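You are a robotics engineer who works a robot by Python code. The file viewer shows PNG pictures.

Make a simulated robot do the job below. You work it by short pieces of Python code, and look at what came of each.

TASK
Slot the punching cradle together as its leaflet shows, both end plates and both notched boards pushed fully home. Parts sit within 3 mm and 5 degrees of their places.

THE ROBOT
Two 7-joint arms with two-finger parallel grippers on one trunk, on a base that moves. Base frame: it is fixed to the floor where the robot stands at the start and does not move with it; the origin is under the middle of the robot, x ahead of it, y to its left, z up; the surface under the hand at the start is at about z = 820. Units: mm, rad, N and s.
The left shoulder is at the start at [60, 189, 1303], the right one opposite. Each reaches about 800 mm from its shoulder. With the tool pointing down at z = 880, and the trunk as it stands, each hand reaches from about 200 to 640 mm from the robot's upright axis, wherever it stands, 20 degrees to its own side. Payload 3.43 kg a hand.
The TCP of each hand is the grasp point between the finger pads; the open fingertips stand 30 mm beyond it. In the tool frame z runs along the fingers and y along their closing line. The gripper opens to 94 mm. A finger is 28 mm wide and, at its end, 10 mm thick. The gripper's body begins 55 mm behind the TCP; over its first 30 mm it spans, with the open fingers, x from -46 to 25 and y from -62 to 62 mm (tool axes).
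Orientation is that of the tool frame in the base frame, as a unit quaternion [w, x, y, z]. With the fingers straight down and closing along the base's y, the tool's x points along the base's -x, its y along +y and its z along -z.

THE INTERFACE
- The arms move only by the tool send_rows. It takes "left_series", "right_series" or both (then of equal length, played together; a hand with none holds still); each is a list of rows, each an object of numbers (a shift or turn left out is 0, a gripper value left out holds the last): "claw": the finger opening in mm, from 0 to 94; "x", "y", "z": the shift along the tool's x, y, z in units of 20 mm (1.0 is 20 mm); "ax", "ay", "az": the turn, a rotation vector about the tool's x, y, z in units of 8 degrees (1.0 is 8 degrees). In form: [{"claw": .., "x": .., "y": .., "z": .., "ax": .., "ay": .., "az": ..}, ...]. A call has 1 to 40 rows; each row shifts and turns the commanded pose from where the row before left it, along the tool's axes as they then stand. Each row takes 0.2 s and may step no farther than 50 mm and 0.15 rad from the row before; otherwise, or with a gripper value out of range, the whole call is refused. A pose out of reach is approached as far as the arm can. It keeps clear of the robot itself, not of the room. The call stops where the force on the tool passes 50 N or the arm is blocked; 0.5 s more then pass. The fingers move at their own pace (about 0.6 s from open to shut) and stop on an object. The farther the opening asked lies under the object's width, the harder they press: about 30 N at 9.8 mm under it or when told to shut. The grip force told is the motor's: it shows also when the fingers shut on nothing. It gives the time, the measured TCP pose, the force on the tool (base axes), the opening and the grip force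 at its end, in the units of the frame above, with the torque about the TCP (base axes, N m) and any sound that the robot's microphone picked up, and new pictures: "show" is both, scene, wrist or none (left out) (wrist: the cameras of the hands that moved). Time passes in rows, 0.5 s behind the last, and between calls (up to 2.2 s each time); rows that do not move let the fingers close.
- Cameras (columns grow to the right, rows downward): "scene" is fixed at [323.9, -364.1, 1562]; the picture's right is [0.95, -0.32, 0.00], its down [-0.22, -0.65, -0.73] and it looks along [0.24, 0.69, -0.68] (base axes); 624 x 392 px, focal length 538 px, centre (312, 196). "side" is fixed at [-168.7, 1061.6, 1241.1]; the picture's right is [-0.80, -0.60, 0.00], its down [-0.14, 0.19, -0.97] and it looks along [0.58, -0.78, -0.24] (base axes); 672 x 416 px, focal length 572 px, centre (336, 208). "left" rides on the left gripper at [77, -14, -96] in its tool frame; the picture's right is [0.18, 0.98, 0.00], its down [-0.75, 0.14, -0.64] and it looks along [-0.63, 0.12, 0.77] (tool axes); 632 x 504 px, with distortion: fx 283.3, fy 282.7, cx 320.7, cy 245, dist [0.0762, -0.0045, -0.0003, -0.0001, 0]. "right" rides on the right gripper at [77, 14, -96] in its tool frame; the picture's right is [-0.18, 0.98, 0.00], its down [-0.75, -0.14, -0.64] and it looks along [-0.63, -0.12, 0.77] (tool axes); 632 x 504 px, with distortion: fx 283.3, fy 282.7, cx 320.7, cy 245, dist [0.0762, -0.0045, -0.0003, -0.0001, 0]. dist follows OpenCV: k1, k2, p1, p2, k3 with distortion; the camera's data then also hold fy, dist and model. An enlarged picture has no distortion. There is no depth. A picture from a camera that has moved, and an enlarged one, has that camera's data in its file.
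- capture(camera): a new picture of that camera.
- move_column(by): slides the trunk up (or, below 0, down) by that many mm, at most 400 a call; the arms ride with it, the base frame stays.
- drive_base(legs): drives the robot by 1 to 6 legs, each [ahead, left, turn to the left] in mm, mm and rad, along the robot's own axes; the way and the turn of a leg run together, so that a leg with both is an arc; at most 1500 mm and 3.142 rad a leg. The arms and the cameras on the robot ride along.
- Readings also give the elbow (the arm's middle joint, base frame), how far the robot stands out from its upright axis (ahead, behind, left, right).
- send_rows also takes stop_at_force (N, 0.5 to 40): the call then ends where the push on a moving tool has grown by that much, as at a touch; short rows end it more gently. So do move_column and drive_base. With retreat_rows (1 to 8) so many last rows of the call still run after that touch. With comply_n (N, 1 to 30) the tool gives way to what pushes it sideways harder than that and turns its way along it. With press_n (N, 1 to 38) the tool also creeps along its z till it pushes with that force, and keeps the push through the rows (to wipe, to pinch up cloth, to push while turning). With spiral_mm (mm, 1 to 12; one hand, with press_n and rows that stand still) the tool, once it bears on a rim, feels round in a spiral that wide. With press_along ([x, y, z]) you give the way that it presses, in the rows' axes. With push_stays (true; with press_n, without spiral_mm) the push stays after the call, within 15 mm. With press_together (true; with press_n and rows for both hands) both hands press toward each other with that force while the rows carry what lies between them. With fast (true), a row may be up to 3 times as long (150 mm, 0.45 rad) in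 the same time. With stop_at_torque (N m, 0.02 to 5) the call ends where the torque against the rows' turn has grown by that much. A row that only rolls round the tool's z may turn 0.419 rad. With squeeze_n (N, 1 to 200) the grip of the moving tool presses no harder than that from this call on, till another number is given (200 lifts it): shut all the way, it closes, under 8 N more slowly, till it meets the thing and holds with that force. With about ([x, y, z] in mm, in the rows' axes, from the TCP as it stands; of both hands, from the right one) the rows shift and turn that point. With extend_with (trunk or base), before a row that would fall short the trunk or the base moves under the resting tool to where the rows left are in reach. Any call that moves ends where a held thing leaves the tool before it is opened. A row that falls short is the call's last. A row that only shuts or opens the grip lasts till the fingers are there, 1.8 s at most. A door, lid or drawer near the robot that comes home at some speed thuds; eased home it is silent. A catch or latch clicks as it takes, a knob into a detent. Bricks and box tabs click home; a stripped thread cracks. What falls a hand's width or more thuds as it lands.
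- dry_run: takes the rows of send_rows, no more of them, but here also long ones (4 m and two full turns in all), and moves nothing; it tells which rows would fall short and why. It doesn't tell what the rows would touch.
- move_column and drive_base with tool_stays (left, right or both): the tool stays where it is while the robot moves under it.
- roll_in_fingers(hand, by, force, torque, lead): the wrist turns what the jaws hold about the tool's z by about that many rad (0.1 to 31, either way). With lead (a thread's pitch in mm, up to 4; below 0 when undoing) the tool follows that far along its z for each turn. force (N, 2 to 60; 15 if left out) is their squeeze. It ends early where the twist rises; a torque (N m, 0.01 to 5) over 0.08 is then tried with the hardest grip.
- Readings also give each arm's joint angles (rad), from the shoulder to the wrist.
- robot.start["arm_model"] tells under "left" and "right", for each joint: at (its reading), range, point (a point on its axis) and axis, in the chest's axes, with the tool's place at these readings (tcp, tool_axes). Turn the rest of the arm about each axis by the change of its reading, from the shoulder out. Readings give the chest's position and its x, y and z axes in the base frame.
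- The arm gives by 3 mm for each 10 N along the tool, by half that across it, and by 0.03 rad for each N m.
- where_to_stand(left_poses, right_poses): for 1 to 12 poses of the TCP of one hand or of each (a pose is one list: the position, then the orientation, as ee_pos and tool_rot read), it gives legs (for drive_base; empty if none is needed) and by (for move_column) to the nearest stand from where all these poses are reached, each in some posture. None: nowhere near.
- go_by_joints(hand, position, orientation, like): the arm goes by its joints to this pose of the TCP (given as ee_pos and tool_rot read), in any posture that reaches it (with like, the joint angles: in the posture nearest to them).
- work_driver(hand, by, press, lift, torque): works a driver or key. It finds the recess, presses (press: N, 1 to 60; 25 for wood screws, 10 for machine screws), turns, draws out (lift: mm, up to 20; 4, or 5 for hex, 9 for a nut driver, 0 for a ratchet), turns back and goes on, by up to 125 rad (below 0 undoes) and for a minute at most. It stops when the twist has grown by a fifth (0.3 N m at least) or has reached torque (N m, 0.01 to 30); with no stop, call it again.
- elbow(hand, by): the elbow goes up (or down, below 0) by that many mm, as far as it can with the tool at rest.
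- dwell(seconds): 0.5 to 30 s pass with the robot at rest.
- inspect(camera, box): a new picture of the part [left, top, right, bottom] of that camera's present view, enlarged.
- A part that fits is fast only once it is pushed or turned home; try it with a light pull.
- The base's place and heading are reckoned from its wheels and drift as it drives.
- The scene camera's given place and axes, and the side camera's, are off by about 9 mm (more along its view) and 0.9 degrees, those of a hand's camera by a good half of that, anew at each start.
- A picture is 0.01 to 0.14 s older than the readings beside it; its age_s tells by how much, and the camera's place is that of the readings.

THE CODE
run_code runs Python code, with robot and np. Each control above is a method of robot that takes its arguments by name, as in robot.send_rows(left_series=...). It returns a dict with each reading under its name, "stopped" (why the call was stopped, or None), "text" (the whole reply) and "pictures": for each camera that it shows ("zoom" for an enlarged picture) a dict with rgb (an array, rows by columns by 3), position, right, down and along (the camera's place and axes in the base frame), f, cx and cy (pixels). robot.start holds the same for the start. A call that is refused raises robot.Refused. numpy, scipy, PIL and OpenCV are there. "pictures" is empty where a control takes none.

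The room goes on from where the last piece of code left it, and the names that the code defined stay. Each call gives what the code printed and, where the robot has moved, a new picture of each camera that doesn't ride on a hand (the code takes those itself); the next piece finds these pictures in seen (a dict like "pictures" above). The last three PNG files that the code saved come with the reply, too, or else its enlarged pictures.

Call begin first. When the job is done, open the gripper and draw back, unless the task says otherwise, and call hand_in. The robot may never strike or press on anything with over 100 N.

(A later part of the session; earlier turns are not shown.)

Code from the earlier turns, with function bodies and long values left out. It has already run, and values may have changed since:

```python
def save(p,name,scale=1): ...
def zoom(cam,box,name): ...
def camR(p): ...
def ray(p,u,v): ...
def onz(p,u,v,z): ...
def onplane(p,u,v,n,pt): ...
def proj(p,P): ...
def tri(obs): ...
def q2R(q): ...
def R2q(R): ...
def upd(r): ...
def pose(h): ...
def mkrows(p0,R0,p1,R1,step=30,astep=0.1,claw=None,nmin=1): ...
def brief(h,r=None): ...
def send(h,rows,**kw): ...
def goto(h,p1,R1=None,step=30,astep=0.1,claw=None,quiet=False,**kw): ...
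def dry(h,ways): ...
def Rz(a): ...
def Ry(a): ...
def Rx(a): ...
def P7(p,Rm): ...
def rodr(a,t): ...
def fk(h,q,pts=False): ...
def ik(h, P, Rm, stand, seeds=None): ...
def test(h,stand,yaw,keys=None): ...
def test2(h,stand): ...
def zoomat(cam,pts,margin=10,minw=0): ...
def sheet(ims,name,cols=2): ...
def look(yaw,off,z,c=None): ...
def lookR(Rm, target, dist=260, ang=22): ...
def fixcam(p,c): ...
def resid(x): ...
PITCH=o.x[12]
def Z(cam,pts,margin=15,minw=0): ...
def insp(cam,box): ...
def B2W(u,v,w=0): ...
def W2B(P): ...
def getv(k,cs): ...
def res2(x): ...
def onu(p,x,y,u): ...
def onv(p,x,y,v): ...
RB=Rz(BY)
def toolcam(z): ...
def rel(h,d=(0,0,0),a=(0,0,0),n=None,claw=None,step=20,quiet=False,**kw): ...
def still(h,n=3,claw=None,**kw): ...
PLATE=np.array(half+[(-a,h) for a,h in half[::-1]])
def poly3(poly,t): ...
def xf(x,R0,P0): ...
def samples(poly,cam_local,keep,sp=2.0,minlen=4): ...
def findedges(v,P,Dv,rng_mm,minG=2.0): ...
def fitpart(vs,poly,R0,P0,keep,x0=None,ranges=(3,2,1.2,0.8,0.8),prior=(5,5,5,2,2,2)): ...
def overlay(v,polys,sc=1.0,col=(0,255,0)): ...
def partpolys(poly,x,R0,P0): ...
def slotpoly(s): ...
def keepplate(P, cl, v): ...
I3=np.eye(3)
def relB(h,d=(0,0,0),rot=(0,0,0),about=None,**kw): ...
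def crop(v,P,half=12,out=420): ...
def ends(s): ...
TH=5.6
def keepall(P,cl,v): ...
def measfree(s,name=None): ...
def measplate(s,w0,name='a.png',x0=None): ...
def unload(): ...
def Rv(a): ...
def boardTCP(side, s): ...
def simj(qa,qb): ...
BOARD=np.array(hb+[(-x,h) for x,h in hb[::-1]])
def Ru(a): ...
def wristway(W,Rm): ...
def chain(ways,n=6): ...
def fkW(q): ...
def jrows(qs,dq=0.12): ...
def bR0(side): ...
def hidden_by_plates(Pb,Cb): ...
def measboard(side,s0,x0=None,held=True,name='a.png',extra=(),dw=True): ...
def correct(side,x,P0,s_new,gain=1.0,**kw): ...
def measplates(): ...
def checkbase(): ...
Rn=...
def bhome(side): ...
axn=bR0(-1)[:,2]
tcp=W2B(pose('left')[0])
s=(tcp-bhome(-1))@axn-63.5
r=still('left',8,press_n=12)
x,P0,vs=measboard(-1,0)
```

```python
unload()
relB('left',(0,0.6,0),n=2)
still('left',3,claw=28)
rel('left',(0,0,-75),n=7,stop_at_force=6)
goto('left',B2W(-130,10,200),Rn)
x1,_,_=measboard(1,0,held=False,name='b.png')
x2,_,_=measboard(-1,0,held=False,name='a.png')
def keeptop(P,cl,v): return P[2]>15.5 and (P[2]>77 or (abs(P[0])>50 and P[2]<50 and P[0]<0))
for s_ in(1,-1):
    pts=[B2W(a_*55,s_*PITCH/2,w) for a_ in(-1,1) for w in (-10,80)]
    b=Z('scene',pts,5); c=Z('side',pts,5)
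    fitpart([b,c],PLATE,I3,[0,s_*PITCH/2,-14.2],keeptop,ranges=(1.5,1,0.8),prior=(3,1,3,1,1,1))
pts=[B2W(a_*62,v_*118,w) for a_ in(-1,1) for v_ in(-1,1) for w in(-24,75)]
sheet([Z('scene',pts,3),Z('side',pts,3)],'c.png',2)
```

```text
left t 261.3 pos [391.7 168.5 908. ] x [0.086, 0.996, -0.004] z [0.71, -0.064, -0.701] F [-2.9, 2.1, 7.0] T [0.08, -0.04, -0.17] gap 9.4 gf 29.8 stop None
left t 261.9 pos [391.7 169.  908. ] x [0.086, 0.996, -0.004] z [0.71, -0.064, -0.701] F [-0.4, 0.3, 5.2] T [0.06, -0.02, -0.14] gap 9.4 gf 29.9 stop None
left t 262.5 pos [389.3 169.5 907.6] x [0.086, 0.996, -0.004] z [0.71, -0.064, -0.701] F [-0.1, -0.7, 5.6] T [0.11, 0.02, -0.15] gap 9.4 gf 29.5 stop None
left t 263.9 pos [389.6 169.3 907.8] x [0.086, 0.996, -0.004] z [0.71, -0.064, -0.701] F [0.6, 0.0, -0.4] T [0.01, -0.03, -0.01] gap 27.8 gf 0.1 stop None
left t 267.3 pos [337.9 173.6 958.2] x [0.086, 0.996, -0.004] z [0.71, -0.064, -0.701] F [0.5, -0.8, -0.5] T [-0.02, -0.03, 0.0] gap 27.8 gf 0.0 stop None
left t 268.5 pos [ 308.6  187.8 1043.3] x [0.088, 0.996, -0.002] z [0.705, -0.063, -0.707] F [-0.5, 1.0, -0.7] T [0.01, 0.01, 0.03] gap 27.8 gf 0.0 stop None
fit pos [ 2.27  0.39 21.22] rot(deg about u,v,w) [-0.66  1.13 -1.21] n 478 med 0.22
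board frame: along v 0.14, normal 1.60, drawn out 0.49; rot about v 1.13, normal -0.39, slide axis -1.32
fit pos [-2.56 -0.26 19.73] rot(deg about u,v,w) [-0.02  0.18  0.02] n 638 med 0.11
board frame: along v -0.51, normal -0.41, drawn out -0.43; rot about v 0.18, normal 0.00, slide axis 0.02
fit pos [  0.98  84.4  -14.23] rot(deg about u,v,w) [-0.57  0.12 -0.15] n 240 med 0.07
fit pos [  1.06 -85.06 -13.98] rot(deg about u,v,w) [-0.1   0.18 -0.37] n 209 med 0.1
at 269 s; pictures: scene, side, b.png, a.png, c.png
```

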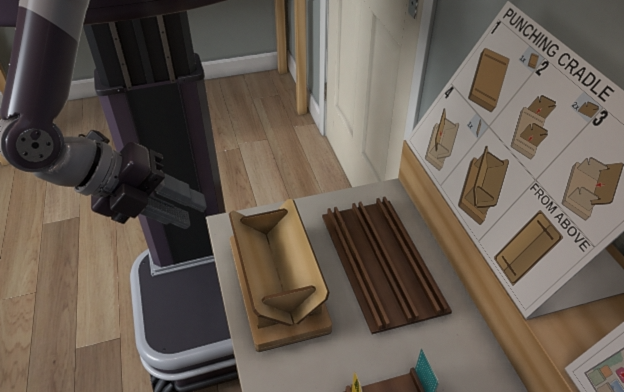

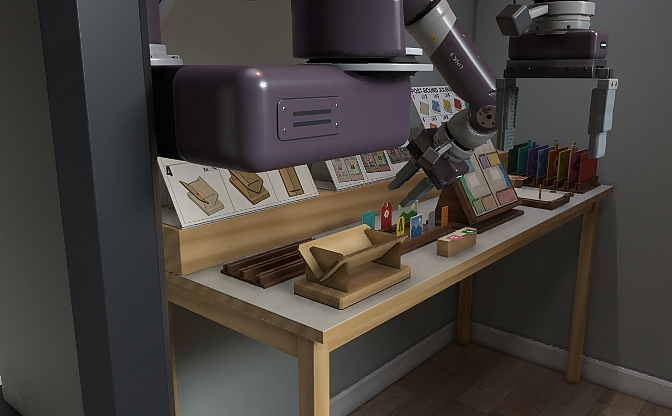

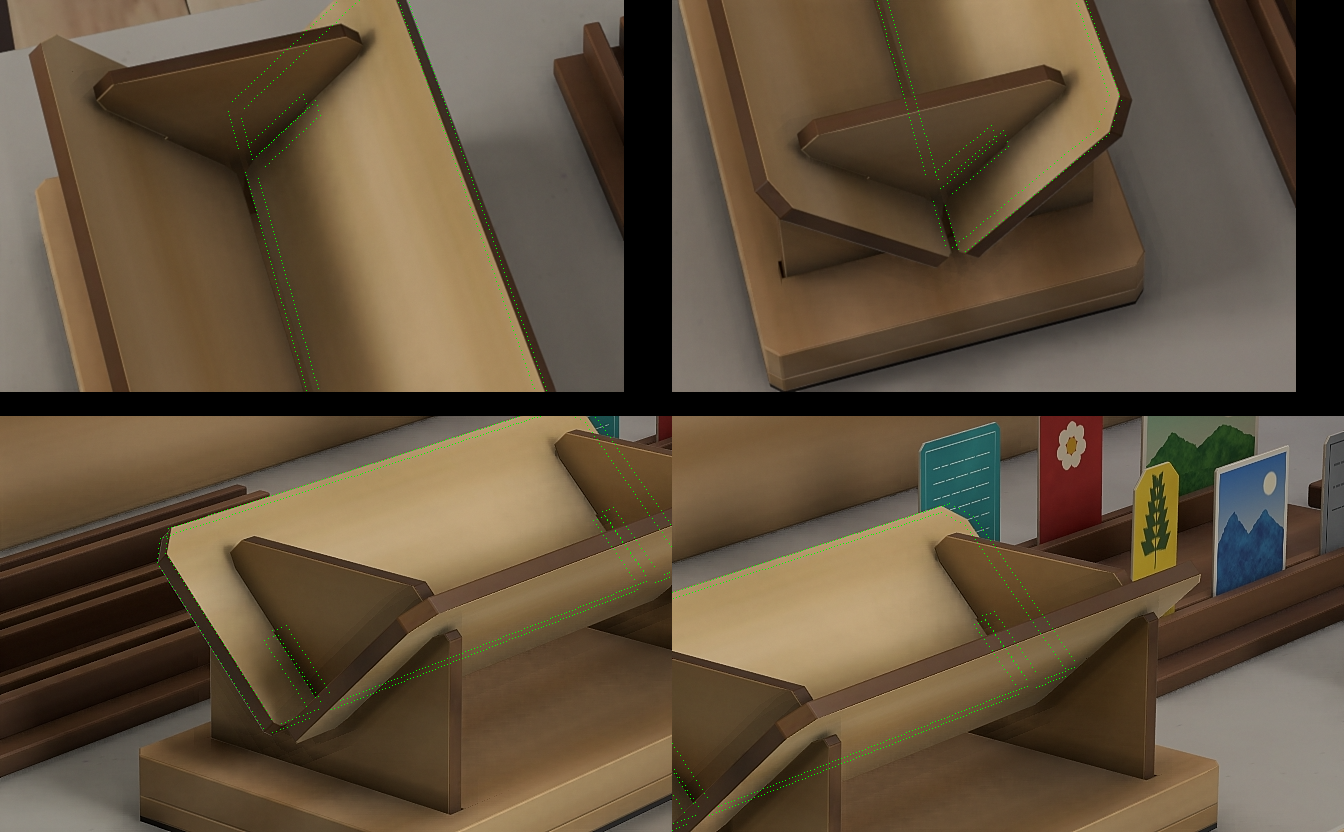

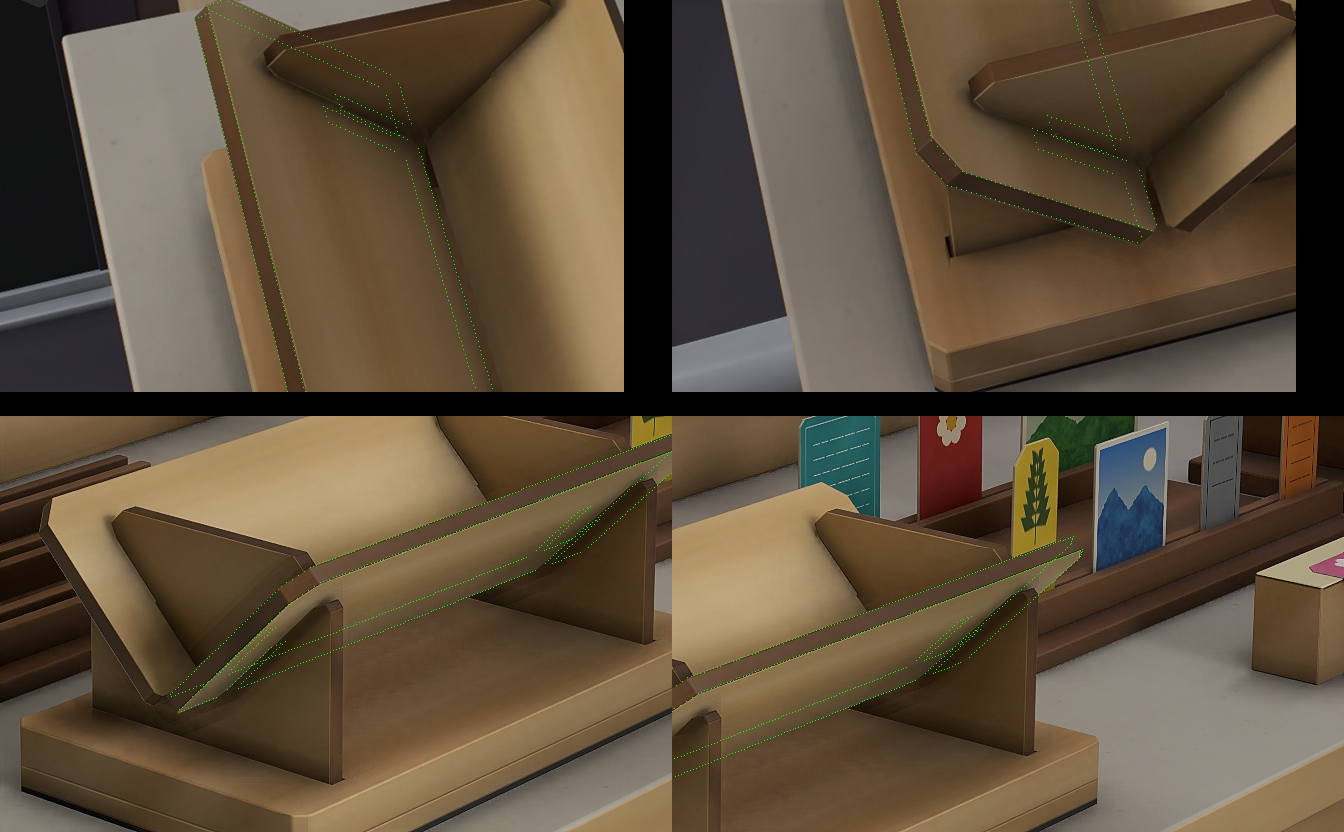

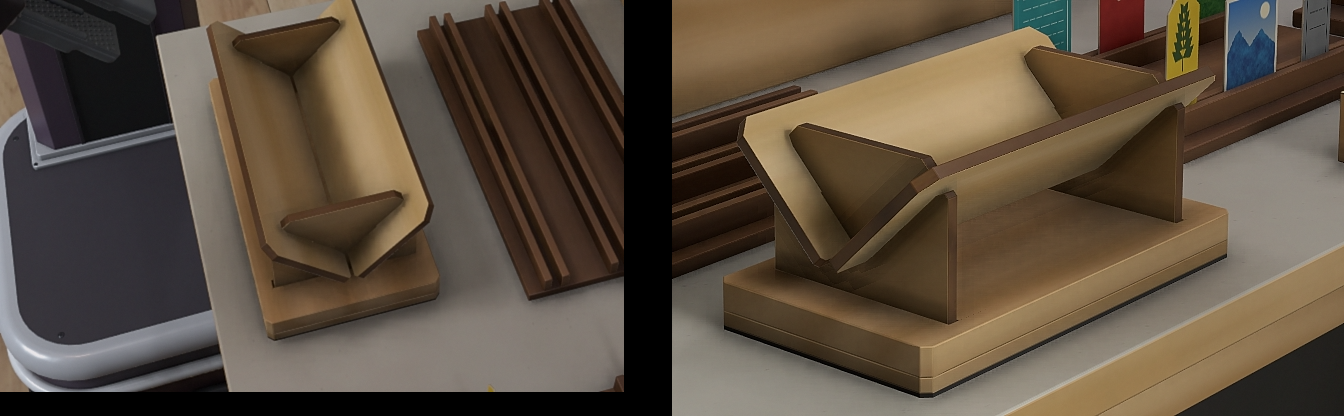

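```python
goto('left',B2W(-130,40,270),Rn,claw=94)
upd(robot.dwell(seconds=3))
for side in (1,-1):
    R0=bR0(side); P0=np.array([side*3.1,0,19.75]); vs=[]
    for cam in('scene','side'):
        vs.append(Z(cam,[B2W(*(P0+R0@np.array([x_,0,z]))) for x_ in(-112,112) for z in(-5,78)],3))
    def keep(P,cl,v):
        if side==1 and v['cam']=='side' and P[2]<45 and P[0]<108: return False
        if side==1 and v['cam']=='side' and P[2]<15: return False
        if P[2]<35 and abs(P[0])<108: return False
        return not hidden_by_plates(P0+R0@P,P0+R0@cl)
    x=fitpart(vs,BOARD,R0,P0,keep,ranges=(2,1.2,0.8,0.8),prior=(3,3,3,1,1,1))
    print(side,'offset in board frame (along, normal, out)',R0.T@x[:3],'deg',R0.T@x[3:])
    sheet([overlay(v,partpolys(BOARD,x,R0,P0)) for v in vs],'a.png' if side==1 else 'c.png',2)
checkbase()
brief('left');brief('right')
```

```text
left t 270.5 pos [ 312.8  216.6 1112.6] x [0.087, 0.996, 0.004] z [0.698, -0.058, -0.713] F [0.8, 0.5, -0.2] T [-0.02, 0.01, 0.01] gap 93.9 gf 0.0 stop None
fit pos [ 2.5   1.59 21.71] rot(deg about u,v,w) [-0.22  2.25 -0.02] n 425 med 0.05
1 offset in board frame (along, normal, out) [1.59 1.82 0.96] deg [ 2.25  0.14 -0.17]
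fit pos [-2.53 -0.21 19.9 ] rot(deg about u,v,w) [-0.03  0.03  0.02] n 563 med 0.07
-1 offset in board frame (along, normal, out) [-0.21 -0.51 -0.3 ] deg [0.03 0.01 0.04]
left t 273.5 pos [ 313.3  217.7 1114.1] x [0.088, 0.996, 0.004] z [0.699, -0.059, -0.713] F [0.1, -0.1, 0.1] T [-0.02, 0.03, -0.03] gap 93.9 gf 0.1 stop None
right t 273.5 pos [  19.3  394.  1179.3] x [0.071, 0.998, 0.001] z [-0.001, 0.001, -1.0] F [-0.8, 0.3, 0.0] T [0.0, -0.02, 0.02] gap 94.2 gf 0.0 stop None
at 273 s; pictures: scene, side, a.png, c.png, b.png
```

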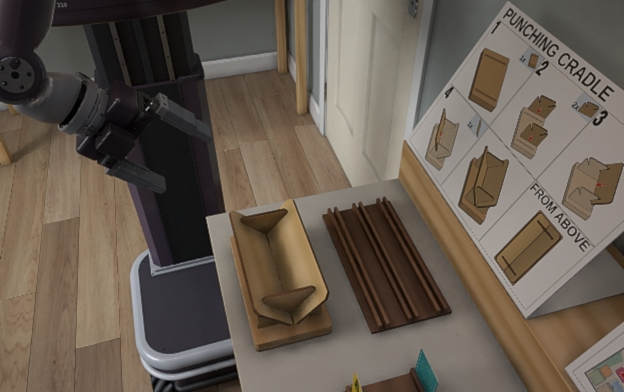

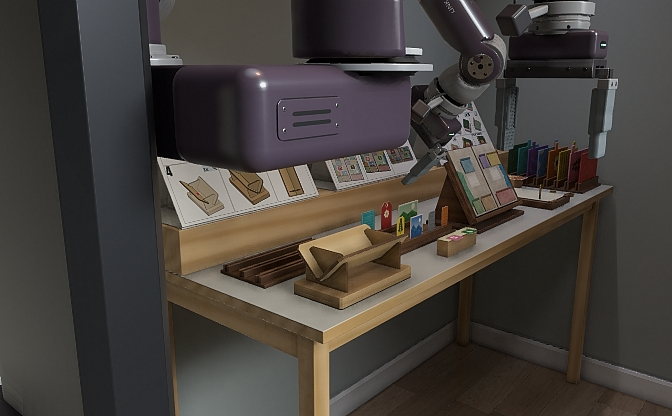

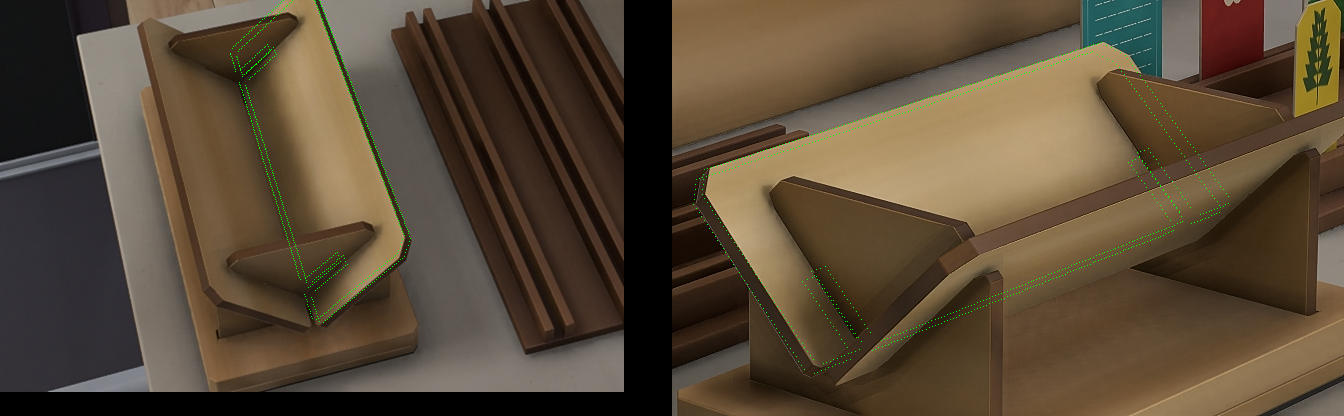

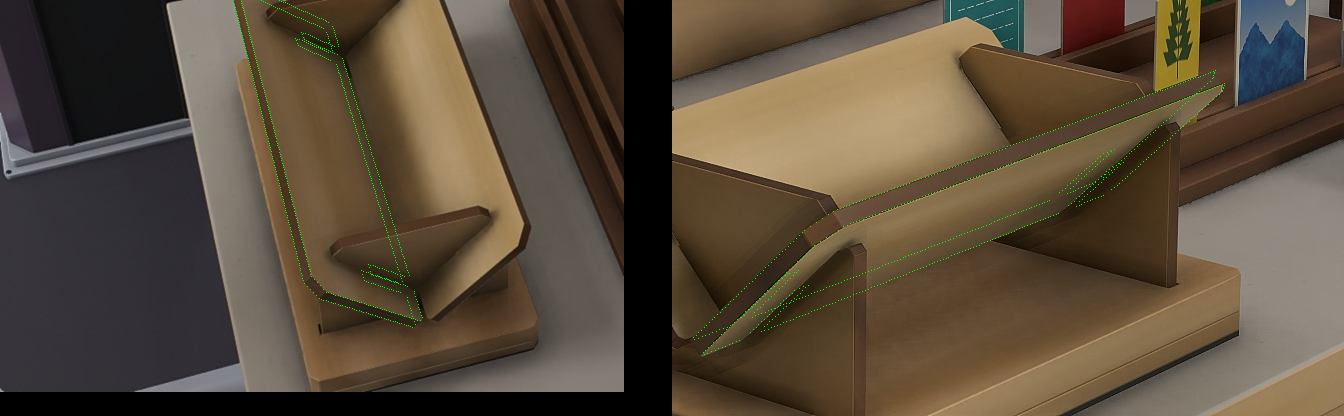

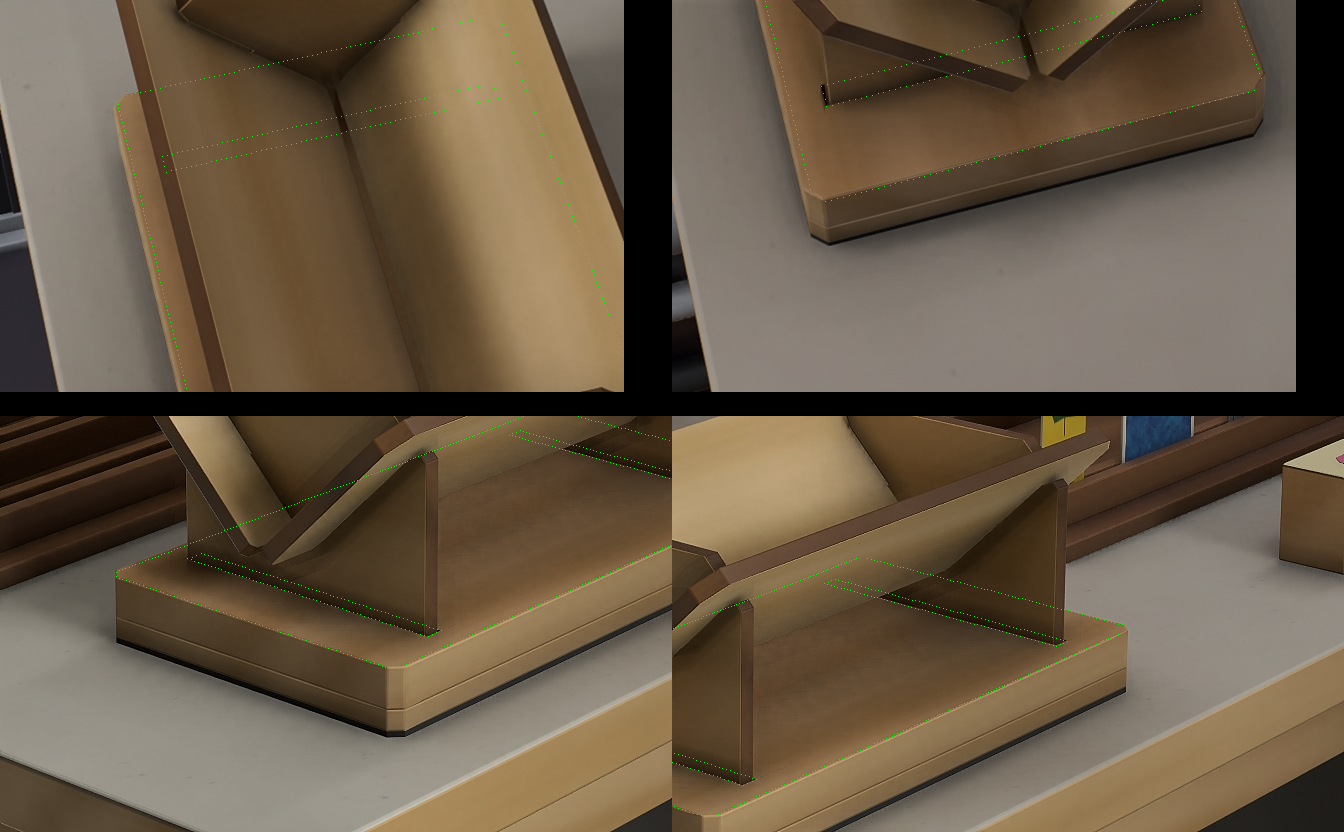

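```python
R0=bR0(1); P0=np.array([3.1,0,19.75])
cs=[P0+R0@np.array([e*xx,TH/2,zz]) for e in(1,-1) for xx,zz in((102.2,74.5),)]+[P0+R0@np.array([e*106.6,TH/2,0]) for e in(1,-1)]
ims=[]
for cam in('scene','side'):
    for p_ in cs:
        v=crop(Z(cam,[B2W(*p_)],5),B2W(*p_),half=12,out=300)
        v['rgb']=(v['rgb']/1.25).astype(np.uint8)
        ims.append(overlay(v,[poly3(BOARD,TH/2)@(RB@R0).T+B2W(*P0)],col=(255,0,0)))
sheet(ims,'a.png',4)
vs=[Z(cam,[B2W(*(P0+R0@np.array([e*x_,0,z]))) for x_ in(40,112) for z in(-15,78)],3) for cam in('scene','side') for e in(1,-1)]
def keep(P,cl,v):
    if v['cam']=='side' and P[2]<45 and (P[0]<108 or P[2]<10): return False
    if P[2]<35 and abs(P[0])<108: return False
    return not hidden_by_plates(P0+R0@P,P0+R0@cl)
x=fitpart(vs,BOARD,R0,P0,keep,x0=[0.3,0.4,0.6,-0.2,0.8,0],ranges=(0.8,0.6,0.6),prior=(1,1,1,0.5,0.5,0.5))
print('offset (along, normal, out)',R0.T@x[:3],'deg',R0.T@x[3:])
```

```text
fit pos [ 5.14 -0.38 19.12] rot(deg about u,v,w) [-0.17 -0.58 -0.  ] n 507 med 0.05
offset (along, normal, out) [-0.38 -1.89  0.99] deg [-0.58  0.12 -0.12]
at 273 s; pictures: a.png
```

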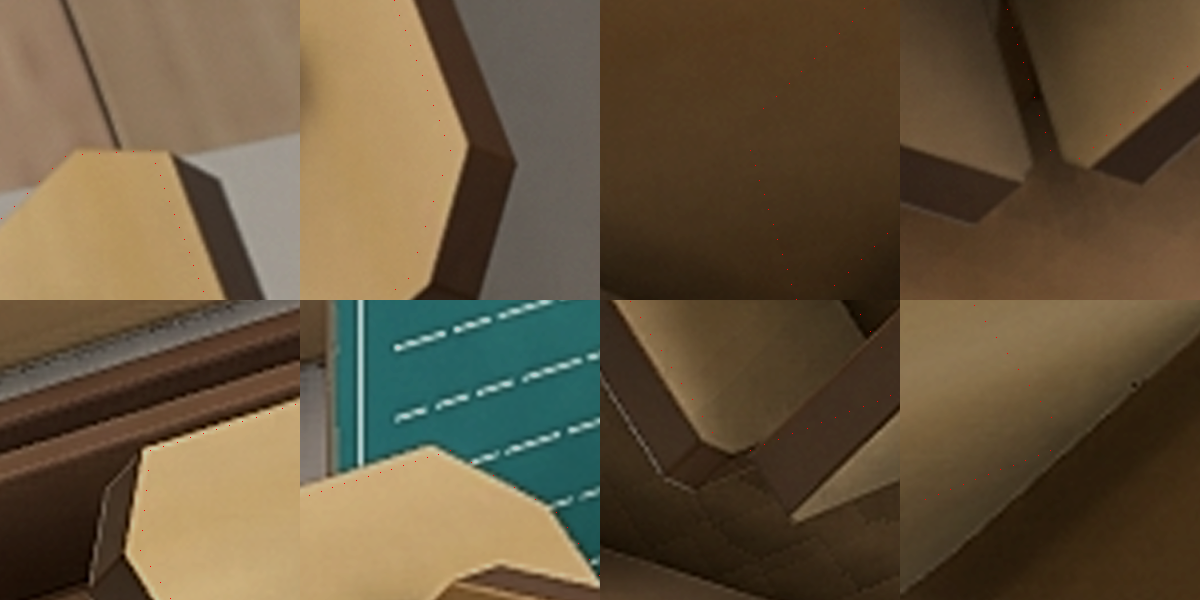

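Request:
hand_in()

```text
Handed in.
```

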